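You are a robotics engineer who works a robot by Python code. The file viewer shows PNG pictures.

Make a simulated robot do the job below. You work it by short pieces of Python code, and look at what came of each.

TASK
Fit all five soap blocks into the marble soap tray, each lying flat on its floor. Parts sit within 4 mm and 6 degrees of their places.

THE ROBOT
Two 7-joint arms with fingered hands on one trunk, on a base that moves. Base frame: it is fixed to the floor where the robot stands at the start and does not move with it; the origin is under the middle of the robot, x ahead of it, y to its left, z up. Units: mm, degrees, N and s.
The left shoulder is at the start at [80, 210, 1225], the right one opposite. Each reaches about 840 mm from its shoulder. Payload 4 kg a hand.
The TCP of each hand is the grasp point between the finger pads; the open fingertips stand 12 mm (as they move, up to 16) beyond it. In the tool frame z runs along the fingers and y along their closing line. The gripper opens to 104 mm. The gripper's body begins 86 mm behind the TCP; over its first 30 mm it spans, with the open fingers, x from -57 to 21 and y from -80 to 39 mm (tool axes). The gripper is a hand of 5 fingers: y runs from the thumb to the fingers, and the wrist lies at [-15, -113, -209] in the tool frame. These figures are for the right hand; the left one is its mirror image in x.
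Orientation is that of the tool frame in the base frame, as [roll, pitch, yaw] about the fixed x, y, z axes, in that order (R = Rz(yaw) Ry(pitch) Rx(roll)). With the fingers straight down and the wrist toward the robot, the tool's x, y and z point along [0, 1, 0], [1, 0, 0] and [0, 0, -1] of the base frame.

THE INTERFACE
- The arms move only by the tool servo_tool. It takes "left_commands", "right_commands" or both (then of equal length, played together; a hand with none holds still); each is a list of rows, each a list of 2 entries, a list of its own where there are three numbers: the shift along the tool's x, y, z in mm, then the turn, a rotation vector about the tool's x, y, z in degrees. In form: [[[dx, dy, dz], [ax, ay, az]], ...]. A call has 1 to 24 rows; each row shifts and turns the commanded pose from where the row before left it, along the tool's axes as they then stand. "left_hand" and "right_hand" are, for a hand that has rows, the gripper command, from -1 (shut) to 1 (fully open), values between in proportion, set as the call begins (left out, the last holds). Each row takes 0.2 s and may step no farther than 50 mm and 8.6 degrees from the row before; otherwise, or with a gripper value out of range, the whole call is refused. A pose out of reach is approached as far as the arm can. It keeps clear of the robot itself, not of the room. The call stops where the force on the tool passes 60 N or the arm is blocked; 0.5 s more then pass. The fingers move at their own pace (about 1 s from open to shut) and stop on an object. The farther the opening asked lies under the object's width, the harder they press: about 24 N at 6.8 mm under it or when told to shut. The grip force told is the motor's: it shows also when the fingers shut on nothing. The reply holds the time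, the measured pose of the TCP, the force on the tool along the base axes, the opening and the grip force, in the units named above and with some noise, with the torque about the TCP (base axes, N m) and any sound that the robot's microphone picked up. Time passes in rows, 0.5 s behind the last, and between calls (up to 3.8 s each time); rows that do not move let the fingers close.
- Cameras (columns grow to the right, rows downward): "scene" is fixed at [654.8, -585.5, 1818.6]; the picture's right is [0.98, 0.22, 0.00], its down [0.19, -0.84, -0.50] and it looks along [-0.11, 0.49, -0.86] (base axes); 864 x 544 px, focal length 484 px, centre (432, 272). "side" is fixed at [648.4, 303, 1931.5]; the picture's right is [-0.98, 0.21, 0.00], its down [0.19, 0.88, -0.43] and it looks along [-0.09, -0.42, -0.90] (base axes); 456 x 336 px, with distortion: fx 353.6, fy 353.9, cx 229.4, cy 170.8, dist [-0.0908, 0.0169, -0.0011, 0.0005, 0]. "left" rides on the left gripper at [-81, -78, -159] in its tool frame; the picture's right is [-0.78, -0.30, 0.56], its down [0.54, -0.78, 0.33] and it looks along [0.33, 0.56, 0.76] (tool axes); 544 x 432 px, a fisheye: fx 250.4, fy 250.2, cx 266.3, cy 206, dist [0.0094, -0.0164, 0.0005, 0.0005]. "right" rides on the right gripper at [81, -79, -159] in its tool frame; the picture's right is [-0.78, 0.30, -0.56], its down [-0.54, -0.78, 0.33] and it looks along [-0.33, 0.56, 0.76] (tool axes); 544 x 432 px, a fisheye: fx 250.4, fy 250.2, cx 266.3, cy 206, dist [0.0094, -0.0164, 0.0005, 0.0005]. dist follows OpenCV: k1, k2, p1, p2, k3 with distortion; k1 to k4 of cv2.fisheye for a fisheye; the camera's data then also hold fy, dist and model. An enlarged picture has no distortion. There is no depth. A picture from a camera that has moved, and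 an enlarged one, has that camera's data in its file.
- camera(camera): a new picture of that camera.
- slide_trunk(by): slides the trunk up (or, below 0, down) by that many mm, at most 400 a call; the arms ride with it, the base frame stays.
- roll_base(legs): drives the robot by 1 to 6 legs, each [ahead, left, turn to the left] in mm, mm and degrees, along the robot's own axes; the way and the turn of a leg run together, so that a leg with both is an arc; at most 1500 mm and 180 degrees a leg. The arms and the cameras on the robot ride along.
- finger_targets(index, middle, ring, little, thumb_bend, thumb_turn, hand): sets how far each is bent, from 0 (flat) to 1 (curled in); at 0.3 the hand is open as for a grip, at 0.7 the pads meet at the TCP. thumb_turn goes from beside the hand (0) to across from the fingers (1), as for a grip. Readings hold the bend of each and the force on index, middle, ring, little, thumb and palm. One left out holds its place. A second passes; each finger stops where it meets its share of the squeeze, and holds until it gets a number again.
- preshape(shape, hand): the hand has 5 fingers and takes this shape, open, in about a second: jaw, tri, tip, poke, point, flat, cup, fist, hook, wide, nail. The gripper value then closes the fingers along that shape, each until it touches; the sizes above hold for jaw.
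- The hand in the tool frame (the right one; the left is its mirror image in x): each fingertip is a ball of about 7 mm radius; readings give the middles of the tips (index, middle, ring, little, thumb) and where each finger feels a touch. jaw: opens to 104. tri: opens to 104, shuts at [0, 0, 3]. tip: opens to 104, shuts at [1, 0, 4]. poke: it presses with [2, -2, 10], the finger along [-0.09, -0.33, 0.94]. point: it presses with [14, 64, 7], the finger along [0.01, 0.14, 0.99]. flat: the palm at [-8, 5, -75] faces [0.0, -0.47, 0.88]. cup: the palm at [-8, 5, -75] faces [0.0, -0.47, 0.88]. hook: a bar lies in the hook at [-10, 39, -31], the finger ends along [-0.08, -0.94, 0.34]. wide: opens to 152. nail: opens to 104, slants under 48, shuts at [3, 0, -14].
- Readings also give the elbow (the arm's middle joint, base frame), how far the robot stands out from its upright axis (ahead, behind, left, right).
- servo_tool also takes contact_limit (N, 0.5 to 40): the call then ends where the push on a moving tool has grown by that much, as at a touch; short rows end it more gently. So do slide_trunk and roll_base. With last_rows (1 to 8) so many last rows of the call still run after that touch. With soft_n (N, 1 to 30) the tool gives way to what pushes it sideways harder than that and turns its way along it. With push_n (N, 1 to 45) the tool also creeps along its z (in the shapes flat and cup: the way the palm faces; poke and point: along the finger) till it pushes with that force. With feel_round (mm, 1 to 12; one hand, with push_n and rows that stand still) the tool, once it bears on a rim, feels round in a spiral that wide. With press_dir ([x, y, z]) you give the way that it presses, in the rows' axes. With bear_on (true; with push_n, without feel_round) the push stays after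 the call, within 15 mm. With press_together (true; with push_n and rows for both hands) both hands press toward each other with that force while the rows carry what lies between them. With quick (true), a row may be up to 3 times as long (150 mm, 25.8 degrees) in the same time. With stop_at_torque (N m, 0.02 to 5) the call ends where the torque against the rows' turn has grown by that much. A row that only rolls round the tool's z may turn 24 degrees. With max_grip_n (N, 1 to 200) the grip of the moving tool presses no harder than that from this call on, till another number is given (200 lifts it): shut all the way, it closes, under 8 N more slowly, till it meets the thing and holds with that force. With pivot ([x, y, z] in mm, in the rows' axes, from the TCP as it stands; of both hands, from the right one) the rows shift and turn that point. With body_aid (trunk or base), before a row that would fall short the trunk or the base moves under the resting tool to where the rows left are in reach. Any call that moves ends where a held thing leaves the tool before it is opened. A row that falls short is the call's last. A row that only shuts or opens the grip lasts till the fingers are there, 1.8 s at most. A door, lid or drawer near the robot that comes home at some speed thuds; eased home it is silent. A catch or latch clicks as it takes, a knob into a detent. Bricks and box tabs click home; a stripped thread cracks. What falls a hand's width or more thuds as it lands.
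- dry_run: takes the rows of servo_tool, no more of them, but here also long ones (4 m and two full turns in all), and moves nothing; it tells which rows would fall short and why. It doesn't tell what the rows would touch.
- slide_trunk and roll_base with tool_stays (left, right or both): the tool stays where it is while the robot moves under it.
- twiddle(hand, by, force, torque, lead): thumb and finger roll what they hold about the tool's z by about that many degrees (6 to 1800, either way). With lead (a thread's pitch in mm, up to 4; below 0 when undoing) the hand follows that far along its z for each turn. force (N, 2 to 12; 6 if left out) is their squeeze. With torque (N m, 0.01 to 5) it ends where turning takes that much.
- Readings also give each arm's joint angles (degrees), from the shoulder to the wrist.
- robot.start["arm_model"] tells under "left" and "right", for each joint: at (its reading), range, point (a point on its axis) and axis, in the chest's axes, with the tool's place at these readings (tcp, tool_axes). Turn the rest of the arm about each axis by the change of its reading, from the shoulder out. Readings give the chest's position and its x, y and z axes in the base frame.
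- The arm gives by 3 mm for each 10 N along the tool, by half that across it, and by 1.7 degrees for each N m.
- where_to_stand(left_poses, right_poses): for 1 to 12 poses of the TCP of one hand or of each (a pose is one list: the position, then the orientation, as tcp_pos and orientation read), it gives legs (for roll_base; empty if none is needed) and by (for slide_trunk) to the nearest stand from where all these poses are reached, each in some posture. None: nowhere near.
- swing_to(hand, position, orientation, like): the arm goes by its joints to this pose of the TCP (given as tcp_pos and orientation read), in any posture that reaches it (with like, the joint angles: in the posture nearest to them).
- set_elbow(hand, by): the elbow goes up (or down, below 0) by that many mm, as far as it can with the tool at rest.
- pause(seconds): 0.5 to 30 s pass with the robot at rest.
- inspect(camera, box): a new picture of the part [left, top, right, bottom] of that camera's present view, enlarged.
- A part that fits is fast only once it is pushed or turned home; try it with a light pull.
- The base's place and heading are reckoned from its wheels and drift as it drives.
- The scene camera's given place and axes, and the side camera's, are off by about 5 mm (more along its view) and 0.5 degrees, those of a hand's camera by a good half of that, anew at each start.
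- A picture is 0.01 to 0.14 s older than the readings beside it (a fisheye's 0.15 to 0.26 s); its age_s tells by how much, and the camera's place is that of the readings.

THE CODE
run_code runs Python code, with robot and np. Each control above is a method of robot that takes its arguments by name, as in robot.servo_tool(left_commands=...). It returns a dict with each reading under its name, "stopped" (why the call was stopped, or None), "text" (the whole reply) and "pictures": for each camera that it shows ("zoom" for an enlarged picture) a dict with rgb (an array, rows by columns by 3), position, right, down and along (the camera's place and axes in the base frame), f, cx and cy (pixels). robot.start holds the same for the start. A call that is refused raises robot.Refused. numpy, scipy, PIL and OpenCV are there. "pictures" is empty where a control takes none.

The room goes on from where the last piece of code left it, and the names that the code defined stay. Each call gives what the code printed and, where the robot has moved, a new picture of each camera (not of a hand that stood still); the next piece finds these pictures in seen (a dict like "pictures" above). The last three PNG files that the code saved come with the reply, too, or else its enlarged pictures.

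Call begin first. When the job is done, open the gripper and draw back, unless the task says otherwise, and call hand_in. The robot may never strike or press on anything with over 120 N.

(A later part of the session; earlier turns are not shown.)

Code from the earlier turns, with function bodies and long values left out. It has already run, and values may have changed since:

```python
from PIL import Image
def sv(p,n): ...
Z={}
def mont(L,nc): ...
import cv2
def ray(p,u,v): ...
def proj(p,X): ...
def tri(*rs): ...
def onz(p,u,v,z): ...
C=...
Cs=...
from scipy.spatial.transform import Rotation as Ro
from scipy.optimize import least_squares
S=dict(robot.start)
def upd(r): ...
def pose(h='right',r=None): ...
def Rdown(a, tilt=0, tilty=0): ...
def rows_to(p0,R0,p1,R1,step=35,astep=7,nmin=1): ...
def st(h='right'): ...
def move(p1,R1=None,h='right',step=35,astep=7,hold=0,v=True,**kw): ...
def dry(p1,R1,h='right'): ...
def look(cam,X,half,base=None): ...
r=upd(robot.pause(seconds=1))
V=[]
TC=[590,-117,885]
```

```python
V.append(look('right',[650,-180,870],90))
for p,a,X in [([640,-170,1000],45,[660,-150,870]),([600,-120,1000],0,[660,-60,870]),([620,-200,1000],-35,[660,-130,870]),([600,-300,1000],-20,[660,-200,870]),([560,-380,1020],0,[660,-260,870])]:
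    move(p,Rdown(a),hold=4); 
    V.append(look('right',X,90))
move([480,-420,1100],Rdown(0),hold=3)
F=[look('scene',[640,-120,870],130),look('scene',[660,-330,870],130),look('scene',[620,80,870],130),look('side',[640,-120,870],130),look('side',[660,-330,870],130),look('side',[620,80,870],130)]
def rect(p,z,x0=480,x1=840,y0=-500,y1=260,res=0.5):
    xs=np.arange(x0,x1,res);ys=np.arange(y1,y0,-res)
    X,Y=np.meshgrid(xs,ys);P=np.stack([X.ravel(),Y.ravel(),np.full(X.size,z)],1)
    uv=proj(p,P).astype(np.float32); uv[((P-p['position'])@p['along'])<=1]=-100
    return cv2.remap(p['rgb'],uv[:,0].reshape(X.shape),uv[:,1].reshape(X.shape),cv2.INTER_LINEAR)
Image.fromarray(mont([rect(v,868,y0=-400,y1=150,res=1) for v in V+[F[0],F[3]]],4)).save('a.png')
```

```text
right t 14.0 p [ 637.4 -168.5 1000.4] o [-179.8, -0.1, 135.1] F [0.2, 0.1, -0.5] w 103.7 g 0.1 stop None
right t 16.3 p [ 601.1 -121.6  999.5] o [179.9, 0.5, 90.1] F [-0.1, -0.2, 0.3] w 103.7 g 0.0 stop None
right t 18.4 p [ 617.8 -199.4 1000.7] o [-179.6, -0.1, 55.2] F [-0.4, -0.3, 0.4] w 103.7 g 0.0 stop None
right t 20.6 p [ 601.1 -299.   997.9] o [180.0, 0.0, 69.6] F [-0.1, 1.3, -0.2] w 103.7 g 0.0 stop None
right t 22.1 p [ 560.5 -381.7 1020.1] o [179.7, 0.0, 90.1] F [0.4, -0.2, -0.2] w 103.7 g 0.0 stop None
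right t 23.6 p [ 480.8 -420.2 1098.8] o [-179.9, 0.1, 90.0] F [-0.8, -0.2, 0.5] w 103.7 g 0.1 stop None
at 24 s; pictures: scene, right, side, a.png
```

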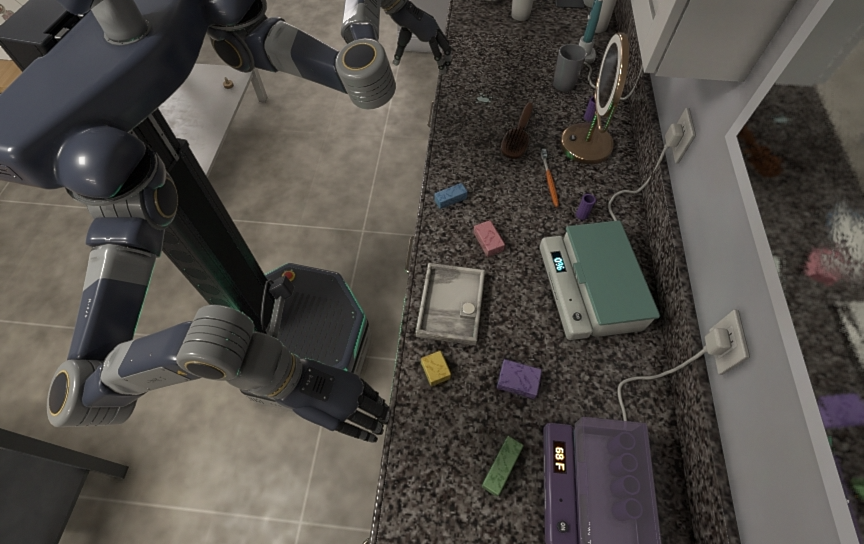

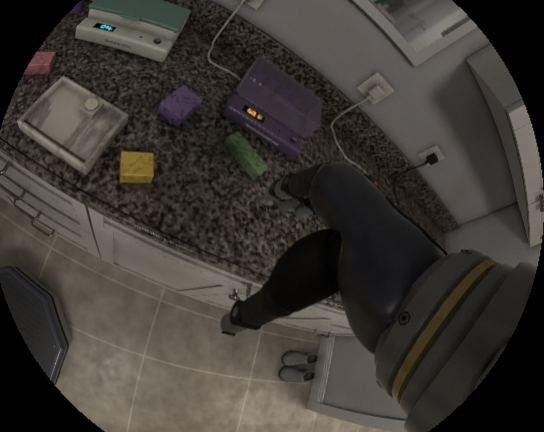

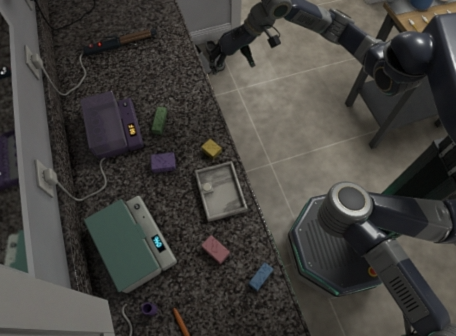

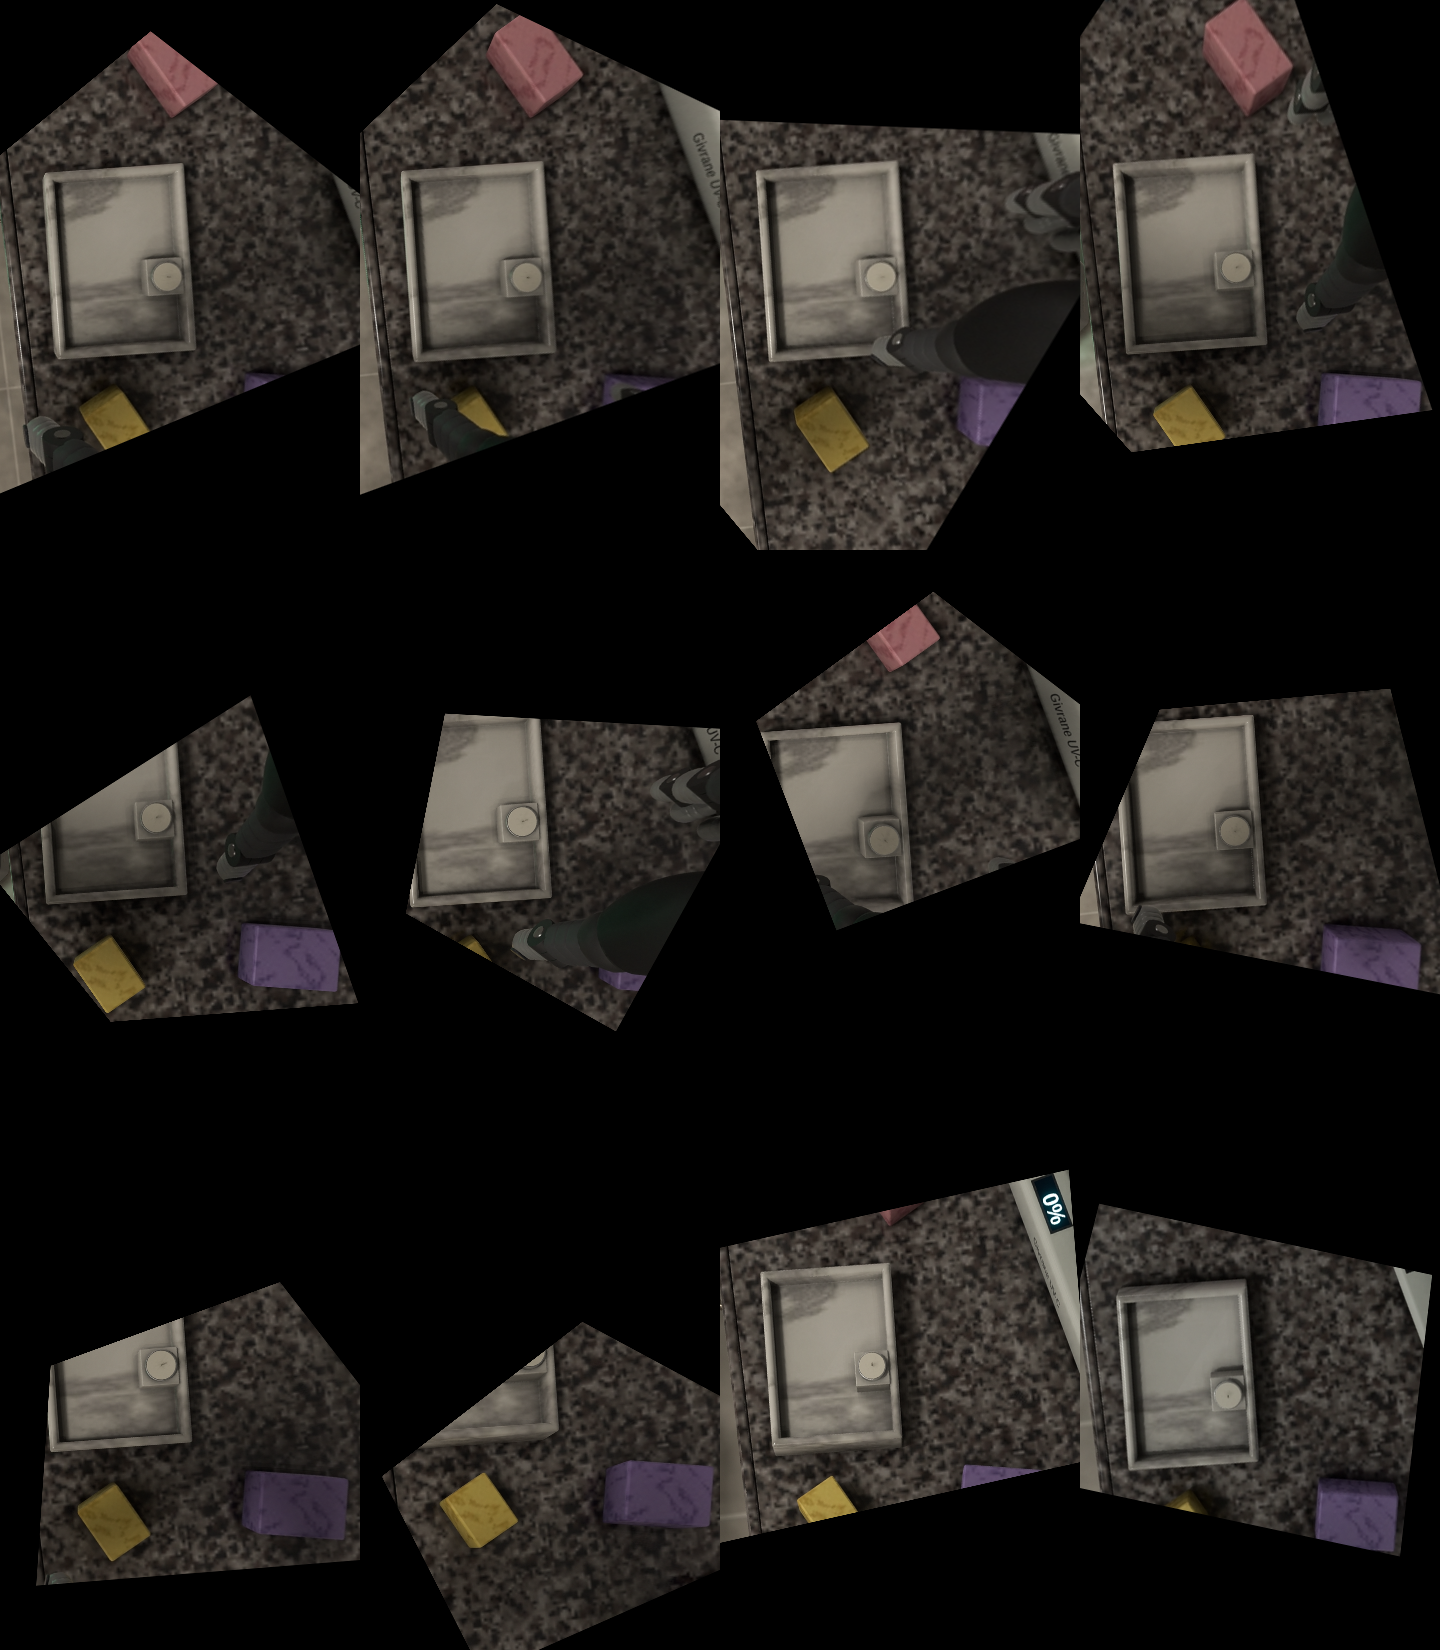

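```python
RX0,RX1,RY0,RY1,RES=480,840,-500,260,0.5
def gray(a):
    g=a.astype(np.float32).mean(2); m=(a.sum(2)>0).astype(np.float32)
    g=np.log(g+8)
    return (cv2.GaussianBlur(g,(0,0),1.5)-cv2.GaussianBlur(g,(0,0),10)), cv2.erode(m,np.ones((21,21)))
def inpoly(x,y,P,m): return cv2.pointPolygonTest(np.array(P,np.float32),(float(x),float(y)),True)>-m
OBST=[[(521,-37),(647,-31),(659,-195),(534,-205)],[(491,158),(550,205),(569,183),(511,135)],[(603,84),(637,107),(681,47),(647,23)],[(557,-260),(591,-238),(621,-279),(587,-302)],[(720,-225),(795,-231),(791,-283),(715,-278)],[(747,-372),(777,-381),(746,-473),(716,-464)],[(760,90),(830,-140),(1000,-140),(1000,200)],[(825,-340),(1000,-340),(1000,-600),(860,-600)]]
grid=[(x,y) for x in np.arange(520,830,14) for y in np.arange(-480,240,14) if not any(inpoly(x,y,P,26) for P in OBST) and x>515-(y+100)*0.12+15]
ZR=868
refs=[gray(rect(f,ZR)) for f in F[:3]]
def match(img,ref,x,y,hw=24,sr=26):
    g,m=img;gr,mr=ref
    i=int((RY1-y)/RES);j=int((x-RX0)/RES)
    if i-hw-sr<0 or j-hw-sr<0 or i+hw+sr+1>g.shape[0] or j+hw+sr+1>g.shape[1]:return
    if mr[i-hw:i+hw+1,j-hw:j+hw+1].min()<1 or m[i-hw:i+hw+1,j-hw:j+hw+1].min()<1:return
    c=cv2.matchTemplate(g[i-hw-sr:i+hw+sr+1,j-hw-sr:j+hw+sr+1],gr[i-hw:i+hw+1,j-hw:j+hw+1],cv2.TM_CCOEFF_NORMED)
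    _,mx,_,(a,b)=cv2.minMaxLoc(c)
    if mx<0.85 or a in(0,2*sr) or b in(0,2*sr):return
    da=(c[b,a-1]-c[b,a+1])/2/(c[b,a-1]-2*mx+c[b,a+1]);db=(c[b-1,a]-c[b+1,a])/2/(c[b-1,a]-2*mx+c[b+1,a])
    return x+(a+da-sr)*RES,y-(b+db-sr)*RES
views=V+F[3:]
OBS=[]
def camdir(p,P):
    d=P-p['position']; Rm=np.stack([p['right'],p['down'],p['along']],1); d=d@np.linalg.inv(Rm).T; return d/d[:,2:]
for vi,v in enumerate(views):
    img=gray(rect(v,ZR));A=[];B=[]
    for x,y in grid:
        for ref in refs:
            m=match(img,ref,x,y)
            if m: A.append([x,y,ZR]);B.append([*m,ZR]);break
    A=np.array(A);B=np.array(B);print(vi,v['cam'],len(A),np.median(B-A,0),np.std(B-A,0))
    OBS.append((camdir(F[0],A),camdir(v,B)))
def RM(p):
    U,_,Vt=np.linalg.svd(np.stack([p['right'],p['down'],p['along']],1));return U@Vt
def corr(p,c):
    R=RM(p); return p['position']+R@c[:3],R@Ro.from_rotvec(c[3:],degrees=True).as_matrix()
def hit(o,R,d,z):
    D=d@R.T; return o+D*((z-o[2])/D[:,2:])
def resid(x,show=False):
    cs,cd,cr,z=x[:6],x[6:12],x[12:18],x[18]; out=[]
    for vi,(v,(a,b)) in enumerate(zip(views,OBS)):
        A=hit(*corr(F[0],cs),a,z)
        o,R=corr(v,cd if v['cam']=='side' else cr)
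        if v['cam']!='side':
            e=x[19+6*vi:25+6*vi]; o=o+e[:3]; R=Ro.from_rotvec(e[3:],degrees=True).as_matrix()@R
        B=hit(o,R,b,z); out.append(((A-B)[:,:2]/0.25).ravel())
        if show: print(vi,np.round(np.median(np.abs(A-B)[:,:2],0),2).tolist(),np.round(e,2).tolist())
    out+=[cs/np.array([5,5,8,.5,.5,.5]),cd/np.array([5,5,8,.5,.5,.5]),cr/np.array([3,3,4,.3,.3,.3]),(x[19:].reshape(-1,6)/np.array([.3,.3,.3,.06,.06,.06])).ravel()]
    return np.concatenate(out)
x0=np.zeros(19+6*len(V));x0[18]=868
sol=least_squares(resid,x0,loss='soft_l1',f_scale=2);xx=sol.x
resid(xx,True);print(np.round(xx[:19],2).tolist())
print(np.round(np.sqrt(np.diag(np.linalg.inv(sol.jac.T@sol.jac)))[:19],2).tolist())
```

```text
0 right 148 [2.2 5.8 0. ] [1.3 1.6 0. ]
1 right 177 [1.6 5.3 0. ] [1.7 2.2 0. ]
2 right 176 [-3.5  1.   0. ] [1.5 3.3 0. ]
3 right 138 [-3.2  8.2  0. ] [1.9 3.1 0. ]
4 right 61 [-2.2  3.2  0. ] [0.8 1.8 0. ]
5 right 79 [-0.5  4.5  0. ] [0.9 1.2 0. ]
6 right 100 [0.6 2.7 0. ] [0.7 1.2 0. ]
7 right 116 [1. 4. 0.] [0.9 1.4 0. ]
8 right 107 [1.9 6.3 0. ] [1.4 1.6 0. ]
9 right 130 [2.3 6.3 0. ] [1.4 1.8 0. ]
10 side 123 [-3.7 -1.6  0. ] [0.2 0.3 0. ]
11 side 145 [-3.5 -2.1  0. ] [0.1 0.1 0. ]
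12 side 173 [-4.3 -0.6  0. ] [0.3 0.4 0. ]
0 [0.04, 0.04] [-0.16, -0.4, -0.18, -0.04, 0.03, -0.01]
1 [0.05, 0.05] [0.01, 0.21, 0.3, -0.01, -0.03, 0.03]
2 [0.04, 0.04] [1.51, -0.07, -0.25, 0.01, -0.09, 0.03]
3 [0.05, 0.05] [-0.16, -0.24, -0.06, -0.04, 0.04, -0.03]
4 [0.05, 0.04] [-0.25, -0.23, 0.05, -0.03, 0.05, -0.02]
5 [0.06, 0.05] [0.61, 0.32, -0.27, 0.01, -0.01, 0.04]
6 [0.04, 0.04] [-0.34, 0.69, 1.08, 0.09, -0.05, -0.0]
7 [0.03, 0.04] [-0.36, -0.2, 0.31, -0.03, 0.04, -0.02]
8 [0.05, 0.04] [0.21, -0.2, -0.29, 0.03, 0.1, -0.07]
9 [0.04, 0.05] [-0.05, 0.32, -0.15, -0.02, -0.04, 0.07]
10 [0.02, 0.02] [-0.05, 0.32, -0.15, -0.02, -0.04, 0.07]
11 [0.02, 0.02] [-0.05, 0.32, -0.15, -0.02, -0.04, 0.07]
12 [0.03, 0.02] [-0.05, 0.32, -0.15, -0.02, -0.04, 0.07]
[-1.1, -1.85, 1.14, 0.26, -0.07, -0.11, -1.7, 3.71, 1.07, 0.15, 0.06, -0.06, 2.44, -0.1, 1.07, -0.08, -0.13, -0.17, 876.68]
[0.73, 1.53, 2.77, 0.01, 0.05, 0.08, 0.95, 1.34, 2.95, 0.02, 0.05, 0.08, 1.66, 1.01, 2.25, 0.05, 0.04, 0.07, 3.04]
at 24 s; pictures: none, as the robot has not moved
```

```python
move([620,-400,960],Rdown(0))
for sh in ['tip','nail','tri']:
    r=upd(robot.preshape(shape=sh,hand='right')); print(sh,r['right_fingertips'],r['right_gripper_width'],r['right_bend'])
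    for g in [0.5,0,-0.4]:
        r=upd(robot.servo_tool(right_commands=[[[0,0,0],[0,0,0]]]*3,right_hand=g)); print(g,r['right_fingertips'],r['right_gripper_width'])
r=upd(robot.servo_tool(right_commands=[[[0,0,0],[0,0,0]]]*3,right_hand=0))
move([620,-400,905],Rdown(0),hold=2)
a=look('scene',[620,-400,920],80);b=look('side',[620,-400,920],80)
sv(a,'a.png');sv(b,'b.png')
```

```text
right t 25.4 p [ 619.7 -399.2  961.9] o [-179.9, 0.1, 90.0] F [-0.7, -0.7, 1.0] w 103.7 g 0.0 stop None
tip [[0.0, 58.2, 2.5], [-9.9, -3.3, -44.5], [-26.8, -7.0, -49.0], [-36.0, -8.5, -56.0], [0.3, -58.9, 1.1]] 98.6 [0.31, 0.92, 0.92, 0.92, 0.3, 0.97]
0.5 [[-0.4, 45.6, 4.6], [-9.1, -3.3, -46.0], [-24.1, -8.9, -54.1], [-35.4, -8.0, -61.2], [0.8, -46.3, 2.9]] 77.0
0 [[0.4, 31.5, 3.7], [-9.3, -4.6, -47.2], [-25.0, -6.6, -55.1], [-35.4, -8.0, -61.2], [-0.8, -33.8, 2.9]] 51.1
-0.4 [[-0.1, 22.3, 3.9], [-9.3, -4.6, -47.2], [-24.3, -7.1, -56.4], [-35.4, -8.0, -61.2], [-0.5, -22.4, 3.3]] 29.9
nail [[-0.2, 53.8, 4.4], [-9.3, -4.6, -47.2], [-24.3, -7.1, -56.4], [-35.4, -8.0, -61.2], [0.8, -59.1, 2.3]] 94.1 [0.33, 0.93, 0.95, 0.96, 0.34, 0.98]
0.5 [[-0.1, 46.4, 4.3], [-9.3, -4.6, -47.2], [-25.2, -6.3, -55.2], [-35.4, -8.0, -61.2], [-0.6, -47.5, 3.6]] 75.7
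0 [[0.1, 31.4, -11.4], [-9.3, -4.6, -47.2], [-25.2, -6.3, -55.2], [-35.4, -8.0, -61.2], [0.9, -34.1, -12.4]] 51.9
-0.4 [[2.1, 22.0, -13.6], [-9.2, -3.9, -47.9], [-25.2, -6.3, -55.2], [-35.4, -8.0, -61.2], [1.7, -22.5, -14.3]] 30.2
tri [[7.7, 57.2, 2.7], [-9.6, 51.8, 5.4], [-25.2, -6.3, -55.2], [-35.4, -8.0, -61.2], [1.1, -57.8, 1.7]] 95.5 [0.32, 0.35, 0.95, 0.96, 0.18, 0.96]
0.5 [[9.4, 45.4, 4.4], [-9.1, 45.7, 4.1], [-25.2, -6.3, -55.2], [-35.4, -8.0, -61.2], [0.2, -46.7, 3.8]] 76.8
0 [[8.2, 32.9, 3.2], [-9.2, 32.1, 3.5], [-24.6, -6.7, -56.4], [-35.4, -8.0, -61.2], [0.4, -33.1, 3.6]] 50.5
-0.4 [[8.2, 22.2, 3.9], [-9.1, 23.1, 3.1], [-25.2, -6.3, -55.0], [-37.0, -7.8, -60.8], [-0.2, -24.7, 2.9]] 33.0
right t 43.8 p [ 618.8 -400.   903.9] o [179.8, -0.2, 89.9] F [-1.0, -0.2, -0.2] w 51.0 g 0.1 stop None
at 44 s; pictures: scene, right, side, a.png, b.png
```

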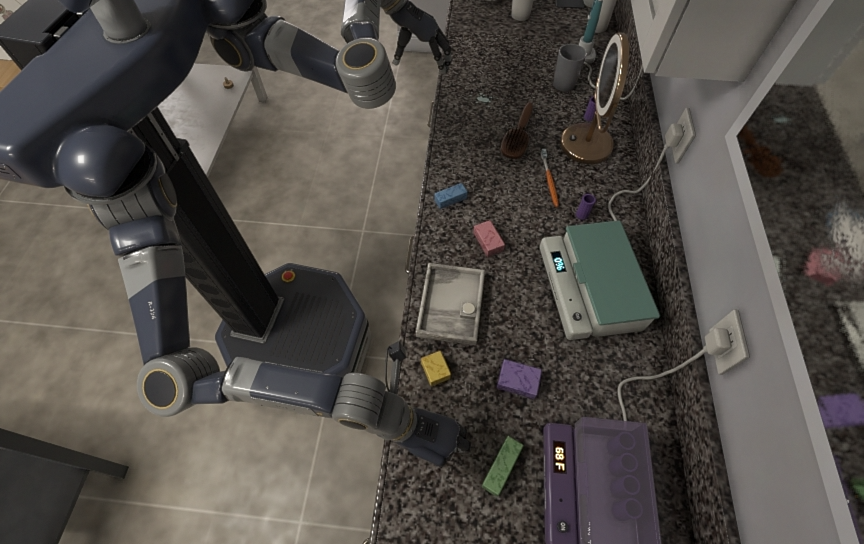

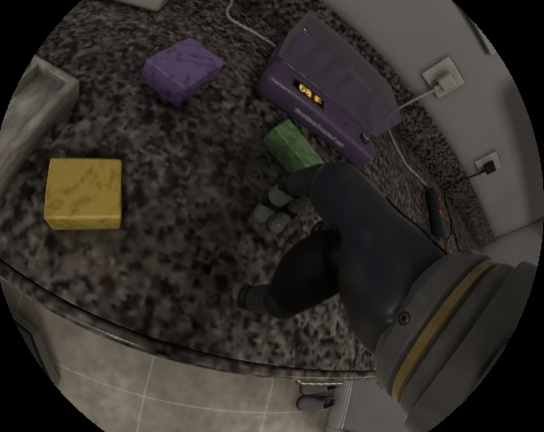

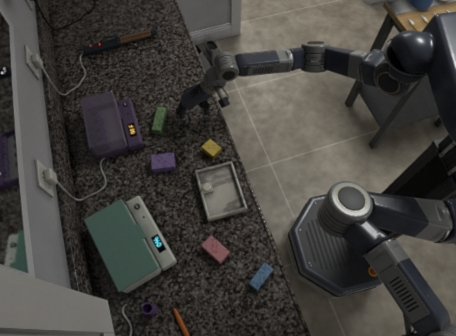

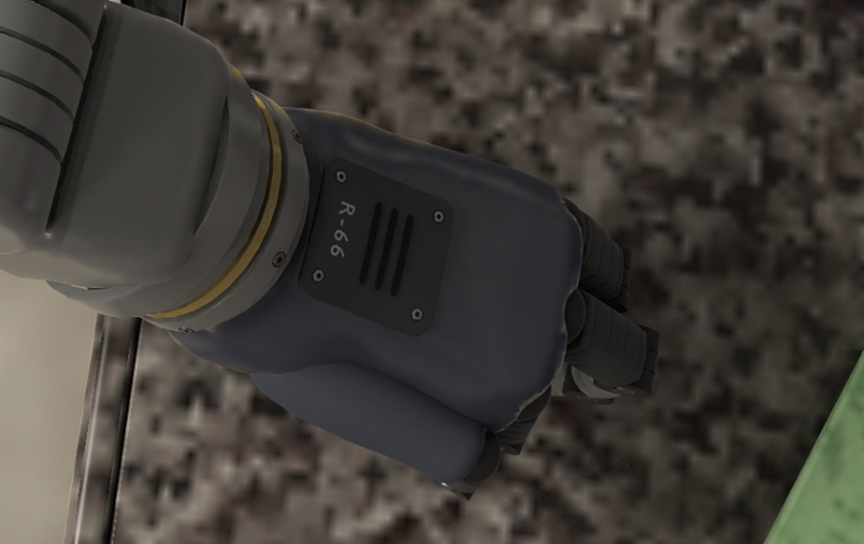

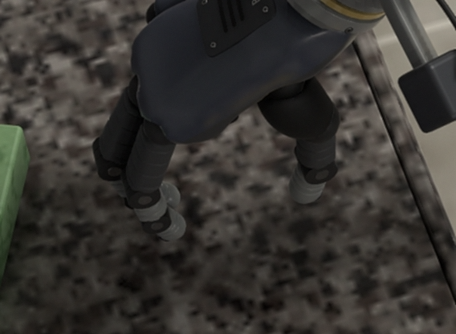

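```python
move([620,-400,872],Rdown(0),step=2,contact_limit=2)
print(S['text'])
r=upd(robot.pause(seconds=1));st();print(r['right_fingertips'],r['right_finger forces'])
V2=[look('right',[650,-330,872],70)]
sv(look('right',pose()[0],50),'a.png')
move([620,-400,960],Rdown(0),step=20)
```

```text
right t 45.9 p [ 619.5 -399.1  892.2] o [179.9, -0.2, 89.9] F [-0.5, -0.5, 1.1] w 51.1 g 0.1 stop stopped in row 8 (right hand): the force on the tool changed by as much as was asked; the commanded pose now lies on the row's line, as far along as the tool got
time_s: 45.9
left_tcp_pos: [401.5, 394.8, 1079.9]
left_orientation: [180.0, -0.1, 89.9]
left_force: [0.2, 0.0, -0.5]
left_moment: [-0.03, -0.01, -0.01]
left_gripper_width: 103.6
left_grip_force: 0.0
left_shape: jaw
left_bend: [0.3, 0.3, 0.3, 0.3, 0.3, 0.97]
left_finger forces: [0.0, 0.0, 0.0, 0.0, 0.0, 0.1]
left_fingertips: [[-5.7, 58.3, 2.8], [11.5, 59.5, 4.4], [28.6, 60.7, -0.2], [43.1, 57.7, -18.7], [-0.2, -59.4, 1.8]]
left_joint angles: [-12.9, 95.6, 78.6, 114.0, -62.5, -103.8, -95.0]
left_elbow: [368.0, 123.5, 1251.3]
right_tcp_pos: [619.5, -399.1, 892.2]
right_orientation: [179.9, -0.2, 89.9]
right_force: [-0.5, -0.5, 1.1]
right_moment: [0.01, 0.01, -0.01]
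right_gripper_width: 51.1
right_grip_force: 0.1
right_shape: tri
right_bend: [0.5, 0.5, 0.95, 0.96, 0.51, 1.0]
right_finger forces: [0.1, 0.2, 0.0, 0.0, 0.3, 0.0]
right_fingertips: [[7.5, 33.0, 4.0], [-9.7, 33.1, 3.9], [-25.2, -6.3, -55.0], [-37.0, -7.8, -60.8], [-0.1, -33.8, 2.2]]
right_joint angles: [56.6, 59.4, -67.6, 64.8, 52.8, -57.2, 0.6]
right_elbow: [204.0, -430.2, 1065.9]
right joints allow a turn about the tool's z of: [120.0, -60.0]
trunk travel left (down, up): [-601.0, 239.0]
robot x, y, heading: [0.2, 0.3, -0.4]
stands out: [686.0, 270.0, 457.0, 503.0]
chest position: [3.7, 0.3, 1224.7]
chest axes: [[1.0, 0.0, -0.0028], [0.0, 1.0, 0.0006], [0.0028, -0.0006, 1.0]]
stopped in row 8 (right hand): the force on the tool changed by as much as was asked; the commanded pose now lies on the row's line, as far along as the tool got
right t 46.9 p [ 619.5 -399.1  892.2] o [179.8, -0.2, 89.9] F [-0.1, 0.0, 0.2] w 51.1 g 0.0 stop None
[[7.5, 33.0, 4.0], [-9.7, 33.1, 3.9], [-25.2, -6.3, -55.0], [-37.0, -7.8, -60.8], [-0.1, -33.8, 2.2]] [0.0, 0.0, 0.0, 0.0, 0.3, 0.0]
right t 48.2 p [ 619.1 -401.5  961.3] o [-179.8, -0.1, 89.9] F [-0.5, 1.1, 0.3] w 51.1 g 0.1 stop None
at 48 s; pictures: scene, right, side, a.png
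```

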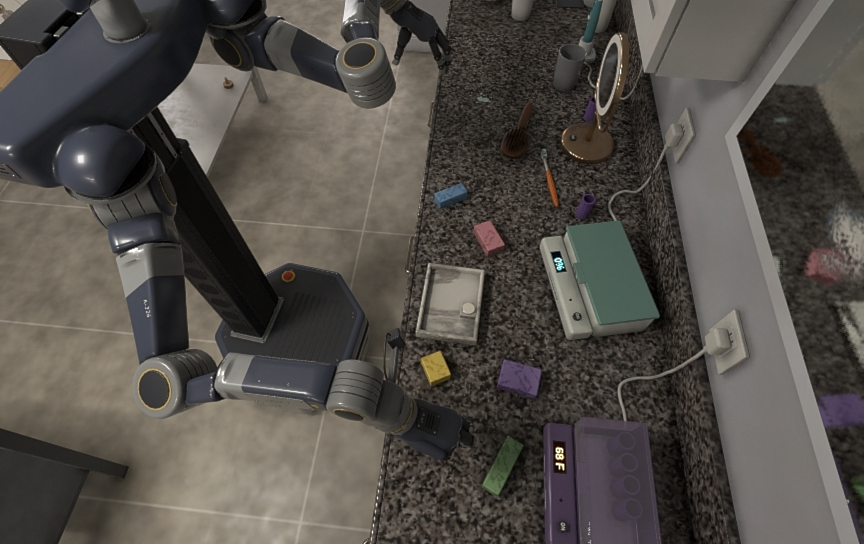

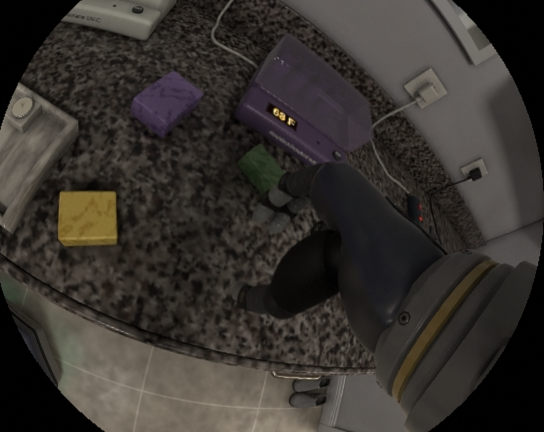

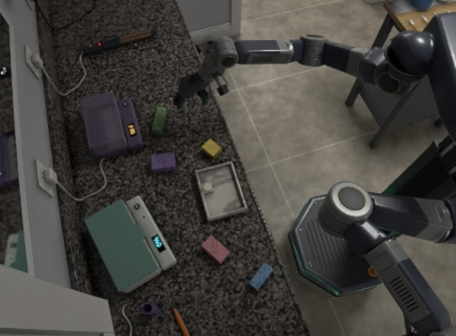

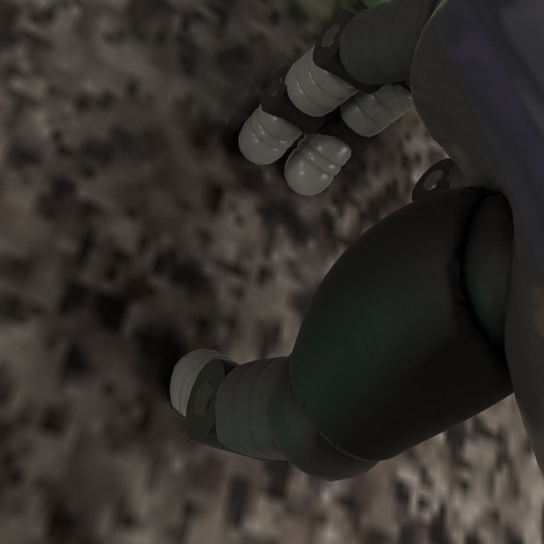

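```python
move([620,-400,897],Rdown(0),step=20)
move([620,-400,880],Rdown(0),step=1,contact_limit=4)
r=upd(robot.pause(seconds=1));st();print(r['right_fingertips'],r['right_finger forces'])
print([ (k,v) for k,v in r.items() if 'touch' in k or 'feel' in k])
V2.append(look('right',[650,-330,872],70))
move([620,-400,1000],Rdown(0),step=20,hold=3)
V2.append(look('right',[650,-330,872],70))
move([620,-400,1130],Rdown(0),step=30,hold=3)
V2.append(look('right',[650,-330,872],110))
move([620,-400,1000],Rdown(0),step=30,hold=3)
V2.append(look('right',[650,-330,872],70))
```

```text
right t 49.3 p [ 620.9 -399.3  895.9] o [-179.8, -0.1, 90.0] F [0.4, 1.0, 0.1] w 51.1 g 0.0 stop None
right t 51.2 p [ 620.1 -398.9  891.3] o [179.9, 0.2, 90.2] F [0.1, -0.4, 0.1] w 51.5 g 0.0 stop stopped in row 7 (right hand): the force on the tool changed by as much as was asked; the commanded pose now lies on the row's line, as far along as the tool got
right t 52.2 p [ 620.  -397.5  893. ] o [179.8, 0.2, 90.2] F [0.4, 1.0, 0.5] w 52.0 g 0.1 stop None
[[7.5, 33.0, 4.0], [-9.7, 33.1, 3.9], [-25.2, -6.3, -55.0], [-37.0, -7.8, -60.8], [-0.1, -33.8, 2.2]] [0.1, 0.0, 0.1, 0.0, 0.1, 0.0]
[]
right t 54.1 p [ 620.1 -402.2  997.6] o [-179.9, -0.1, 90.1] F [0.2, 0.6, -0.6] w 52.0 g 0.0 stop None
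right t 55.9 p [ 620.  -398.5 1131.6] o [-179.9, -0.1, 90.1] F [0.3, -0.4, 0.0] w 52.0 g 0.0 stop None
right t 57.6 p [ 622.9 -399.6  999.4] o [-179.9, -0.1, 90.1] F [0.1, -0.2, -0.6] w 52.0 g 0.0 stop None
at 58 s; pictures: scene, right, side, 107_zoom.png, 110_zoom.png, 113_zoom.png
```

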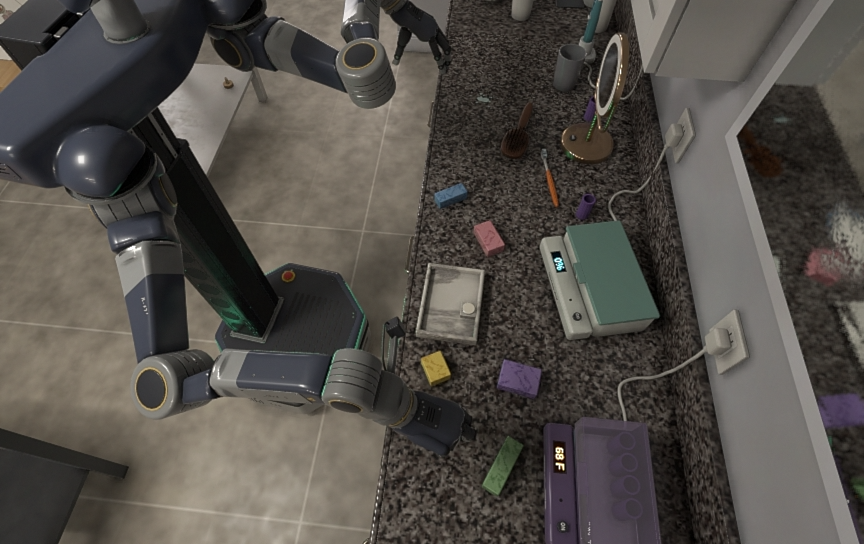

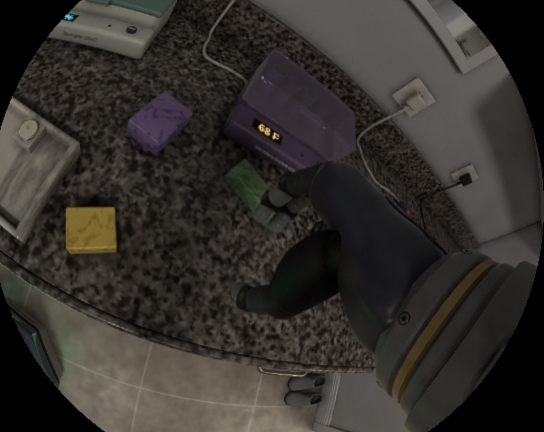

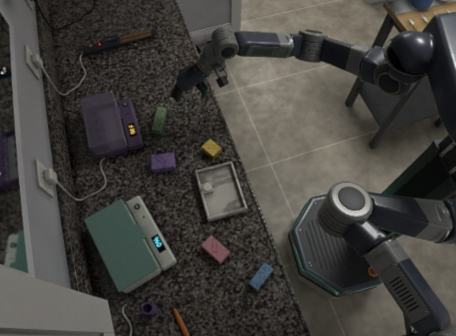

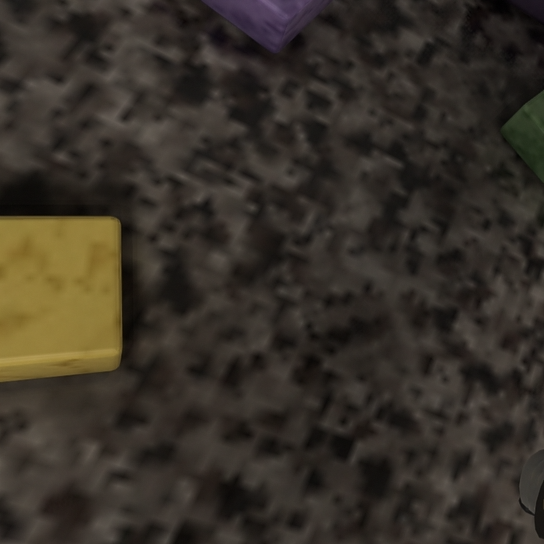

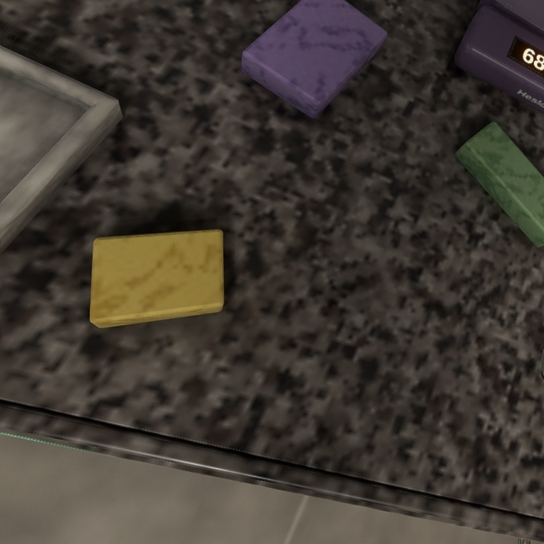

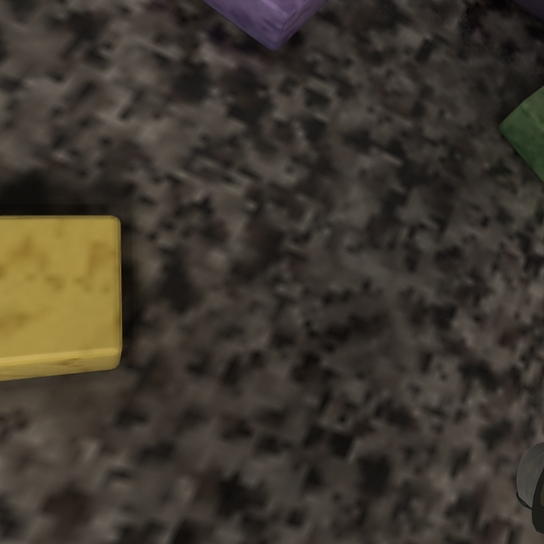

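```python
ZR=880
refs=[gray(rect(f,ZR)) for f in F[:3]]
VV=V+V2; views=VV+F[3:]
OBS=[]
for vi,v in enumerate(views):
    img=gray(rect(v,ZR));A=[];B=[]
    for x,y in grid:
        for ref in refs:
            m=match(img,ref,x,y,sr=32)
            if m: A.append([x,y,ZR]);B.append([*m,ZR]);break
    A=np.array(A);B=np.array(B);print(vi,v['cam'],len(A),np.median(B-A,0),np.std(B-A,0))
    OBS.append((camdir(F[0],A),camdir(v,B)))
def resid(x,show=False):
    cs,cd,cr,z=x[:6],x[6:12],x[12:18],x[18]; out=[]
    for vi,(v,(a,b)) in enumerate(zip(views,OBS)):
        A=hit(*corr(F[0],cs),a,z)
        o,R=corr(v,cd if v['cam']=='side' else cr); e=np.zeros(6)
        if v['cam']!='side':
            e=x[19+6*vi:25+6*vi]; o=o+e[:3]; R=Ro.from_rotvec(e[3:],degrees=True).as_matrix()@R
        B=hit(o,R,b,z); out.append(((A-B)[:,:2]/0.12).ravel())
        if show: print(vi,np.round(np.median(np.abs(A-B)[:,:2],0),2).tolist(),np.round(e,2).tolist())
    out+=[cs/np.array([5,5,8,.5,.5,.5]),cd/np.array([5,5,8,.5,.5,.5]),cr/np.array([3,3,4,.3,.3,.3]),(x[19:].reshape(-1,6)/np.array([.8,.8,.8,.1,.1,.1])).ravel(),[(z-880)/1.0]]
    return np.concatenate(out)
x0=np.zeros(19+6*len(VV));x0[18]=880
sol=least_squares(resid,x0,loss='soft_l1',f_scale=2);xx=sol.x
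resid(xx,True);print(np.round(xx[:19],2).tolist())
for v in VV:
    p,R=v['tool']; print((v['position']-p)@R, np.round(Ro.from_matrix(R.T@RM(v)).as_rotvec(degrees=True),2).tolist())
```

```text
0 right 140 [-5.  11.2  0. ] [0.1 0.1 0. ]
1 right 171 [-6.5  9.9  0. ] [0.5 0.5 0. ]
2 right 155 [-9.3 10.2  0. ] [0.4 1.1 0. ]
3 right 164 [-6.3  7.4  0. ] [0.4 0.4 0. ]
4 right 53 [-6.5  7.6  0. ] [0.3 0.4 0. ]
5 right 76 [-7.9  8.5  0. ] [0.2 0.2 0. ]
6 right 98 [-6.8 10.1  0. ] [0.3 0.4 0. ]
7 right 106 [-3.4 11.3  0. ] [0.2 0.3 0. ]
8 right 96 [-4.1 10.2  0. ] [0.2 0.2 0. ]
9 right 117 [-5.6  8.5  0. ] [0.2 0.3 0. ]
10 right 95 [-7.1  8.9  0. ] [1.  0.7 0. ]
11 right 96 [-6.2  8.3  0. ] [0.6 0.5 0. ]
12 right 93 [-4.9  8.5  0. ] [0.2 0.3 0. ]
13 right 152 [-4.3  9.   0. ] [0.1 0.2 0. ]
14 right 93 [-4.7  9.3  0. ] [0.2 0.3 0. ]
15 side 123 [-3.7  9.2  0. ] [0.4 0.4 0. ]
16 side 141 [-3.5  8.2  0. ] [0.2 0.2 0. ]
17 side 174 [-4.4 10.3  0. ] [0.4 0.5 0. ]
0 [0.03, 0.02] [-0.29, -0.98, -0.42, 0.01, -0.01, -0.02]
1 [0.04, 0.03] [-0.08, -0.1, 0.33, -0.0, -0.05, 0.01]
2 [0.03, 0.03] [1.64, -0.48, -0.24, 0.04, -0.08, 0.02]
3 [0.03, 0.02] [-0.26, -0.25, 0.06, -0.05, 0.06, -0.06]
4 [0.03, 0.03] [-0.41, -0.37, 0.04, -0.03, 0.05, -0.04]
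5 [0.02, 0.02] [0.7, 0.29, -0.55, -0.01, -0.03, 0.03]
6 [0.02, 0.02] [-0.32, 0.49, 1.17, 0.06, -0.06, -0.05]
7 [0.02, 0.02] [-0.61, -0.73, 0.33, -0.02, 0.01, -0.02]
8 [0.02, 0.02] [0.25, -0.81, -0.18, 0.09, 0.13, -0.06]
9 [0.02, 0.02] [-0.3, 0.24, -0.29, -0.0, -0.08, 0.06]
10 [0.04, 0.03] [-0.14, 0.46, 0.95, -0.04, -0.02, 0.02]
11 [0.03, 0.03] [-0.19, 0.77, -0.19, 0.02, -0.03, 0.03]
12 [0.02, 0.01] [0.08, 0.81, -0.12, -0.05, 0.05, 0.08]
13 [0.01, 0.02] [0.52, 0.43, -0.12, -0.01, 0.07, -0.03]
14 [0.02, 0.02] [-0.09, 0.03, -0.27, -0.04, 0.04, 0.05]
15 [0.02, 0.01] [0.0, 0.0, 0.0, 0.0, 0.0, 0.0]
16 [0.02, 0.02] [0.0, 0.0, 0.0, 0.0, 0.0, 0.0]
17 [0.04, 0.02] [0.0, 0.0, 0.0, 0.0, 0.0, 0.0]
[-1.72, -3.11, -0.02, 0.25, -0.04, -0.07, -2.31, 2.24, 0.16, 0.15, 0.1, -0.02, 3.75, -1.07, -0.97, -0.13, -0.1, -0.16, 879.71]
[  83.7  -75.5 -159. ] [-38.66, 38.44, 143.6]
[  82.   -76.7 -158.6] [-38.64, 38.49, 143.64]
[  81.2  -78.  -159.6] [-38.59, 38.32, 143.59]
[  81.1  -76.8 -158.6] [-38.63, 38.4, 143.62]
[  81.1  -76.8 -158.6] [-38.63, 38.4, 143.62]
[  80.7  -78.8 -158.6] [-38.69, 38.64, 143.67]
[  81.   -77.5 -158.2] [-38.45, 38.41, 143.64]
[  82.9  -77.4 -158.6] [-38.55, 38.52, 143.71]
[  82.2  -78.4 -158.8] [-38.71, 38.65, 143.56]
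[  82.8  -77.5 -159.8] [-38.52, 38.36, 143.76]
[  81.6  -77.5 -158. ] [-38.54, 38.53, 143.58]
[  80.3  -76.8 -158.3] [-38.78, 38.48, 143.75]
[  81.9  -77.3 -159.1] [-38.67, 38.54, 143.68]
[  82.2  -77.9 -160. ] [-38.71, 38.53, 143.58]
[  82.   -79.  -159.1] [-38.69, 38.43, 143.66]
at 58 s; pictures: none, as the robot has not moved
```

```python
CS,CD,CR,Z0=xx[:6].copy(),xx[6:12].copy(),xx[12:18].copy(),float(xx[18])
def setpose(p,o,R):
    q=dict(p);q['position']=o;q['right'],q['down'],q['along']=R.T;return q
def fix(p,cam=None):
    cam=cam or p['cam']
    q=setpose(p,*corr(p,{'scene':CS,'side':CD,'right':CR,'left':np.zeros(6)}[cam]));q['cam']=cam;return q
refs=[gray(rect(fix(f),Z0)) for f in F[:3]]
def locate(p,cam='right',v=True):
    q=fix(p,cam)
    for it,sr in enumerate([20,6]):
        img=gray(rect(q,Z0));A=[];B=[]
        for x,y in grid:
            for ref in refs:
                m=match(img,ref,x,y,sr=sr)
                if m: A.append([x,y,Z0]);B.append([*m,Z0]);break
        if len(A)<8: print('locate: few',len(A));return q
        A=np.array(A);b=camdir(q,np.array(B))
        def f(e): return np.concatenate([((hit(*corr(q,e),b,Z0)-A)[:,:2]/0.08).ravel(),e/np.array([1,1,1,.15,.15,.15])])
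        s=least_squares(f,np.zeros(6),loss='soft_l1');q=setpose(q,*corr(q,s.x))
    if v: print('locate',len(A),'res',round(float(np.median(np.abs(s.fun[:-6])))*0.08,3),'shift',q['position']-fix(p,cam)['position'])
    return q
VL=[locate(v) for v in V]
TA=3.8; TO=np.array([590.,-117.])
def T2W(u,v,z,TA_=None,TO_=None):
    a=np.radians(TA if TA_ is None else TA_);o=TO if TO_ is None else TO_
    u,v,z=np.broadcast_arrays(u,v,z)
    return np.stack([o[0]+np.cos(a)*u-np.sin(a)*v,o[1]+np.sin(a)*u+np.cos(a)*v,z],-1).astype(float)
def W2T(P):
    a=np.radians(TA);P=np.asarray(P,float);d=P[...,:2]-TO
    return np.stack([np.cos(a)*d[...,0]+np.sin(a)*d[...,1],-np.sin(a)*d[...,0]+np.cos(a)*d[...,1]],-1)
def trect(p,z,ur=(-75,75),vr=(-95,95),res=0.25,ticks=True,gain=1.5):
    U,Vv=np.meshgrid(np.arange(ur[0],ur[1],res),np.arange(vr[1],vr[0],-res))
    uv=proj(p,T2W(U,Vv,z).reshape(-1,3)).astype(np.float32)
    im=cv2.remap(p['rgb'],uv[:,0].reshape(U.shape),uv[:,1].reshape(U.shape),cv2.INTER_CUBIC)
    im=np.clip(im*float(gain),0,255).astype(np.uint8)
    if ticks:
        for u in range(int(np.ceil(ur[0]/10))*10,int(ur[1]),10):
            for v in range(int(np.ceil(vr[0]/10))*10,int(vr[1]),10):
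                cv2.circle(im,(int(round((u-ur[0])/res)),int(round((vr[1]-v)/res))),1,(255,0,0) if u and v else (0,255,0),-1)
    return im
FS=fix(Z['tray'],'scene');FD=fix(Z['trays'],'side')
print(tri(ray(FS,477,288),ray(FD,173,154)))
for a,b in zip([(277,64),(554,99),(514,437),(215,401)],[(341,243),(177,283),(122,86),(277,47)]):
    print(tri(ray(FS,*a),ray(FD,*b)))
Image.fromarray(mont([trect(p,905) for p in [FS,FD,VL[1],VL[2],VL[3],VL[7]]],3)).save('a.png')
```

```text
locate 136 res 0.016 shift [-0.  -1.  -0.3]
locate 171 res 0.026 shift [ 0.1 -0.1  0.3]
locate 171 res 0.02 shift [ 1.5 -0.4 -0.3]
locate 166 res 0.022 shift [-0.3 -0.2 -0. ]
locate 52 res 0.012 shift [-0.3 -0.4  0. ]
locate 74 res 0.012 shift [ 0.8  0.6 -0.3]
locate 97 res 0.011 shift [-0.3  0.6  1.2]
locate 110 res 0.014 shift [-0.6 -0.9  0.4]
locate 101 res 0.011 shift [ 0.3 -0.8 -0.1]
locate 125 res 0.012 shift [-0.2  0.4 -0.2]
(array([ 629.2, -128. ,  909.3]), [0.3, 0.3])
(array([521.1, -34.8, 903.9]), [0.1, 0.1])
(array([645.2, -28.4, 908.7]), [0.6, 0.6])
(array([ 656.7, -191.5,  909.8]), [0.2, 0.2])
(array([ 533. , -201.4,  906. ]), [0.0, 0.0])
at 58 s; pictures: a.png
```

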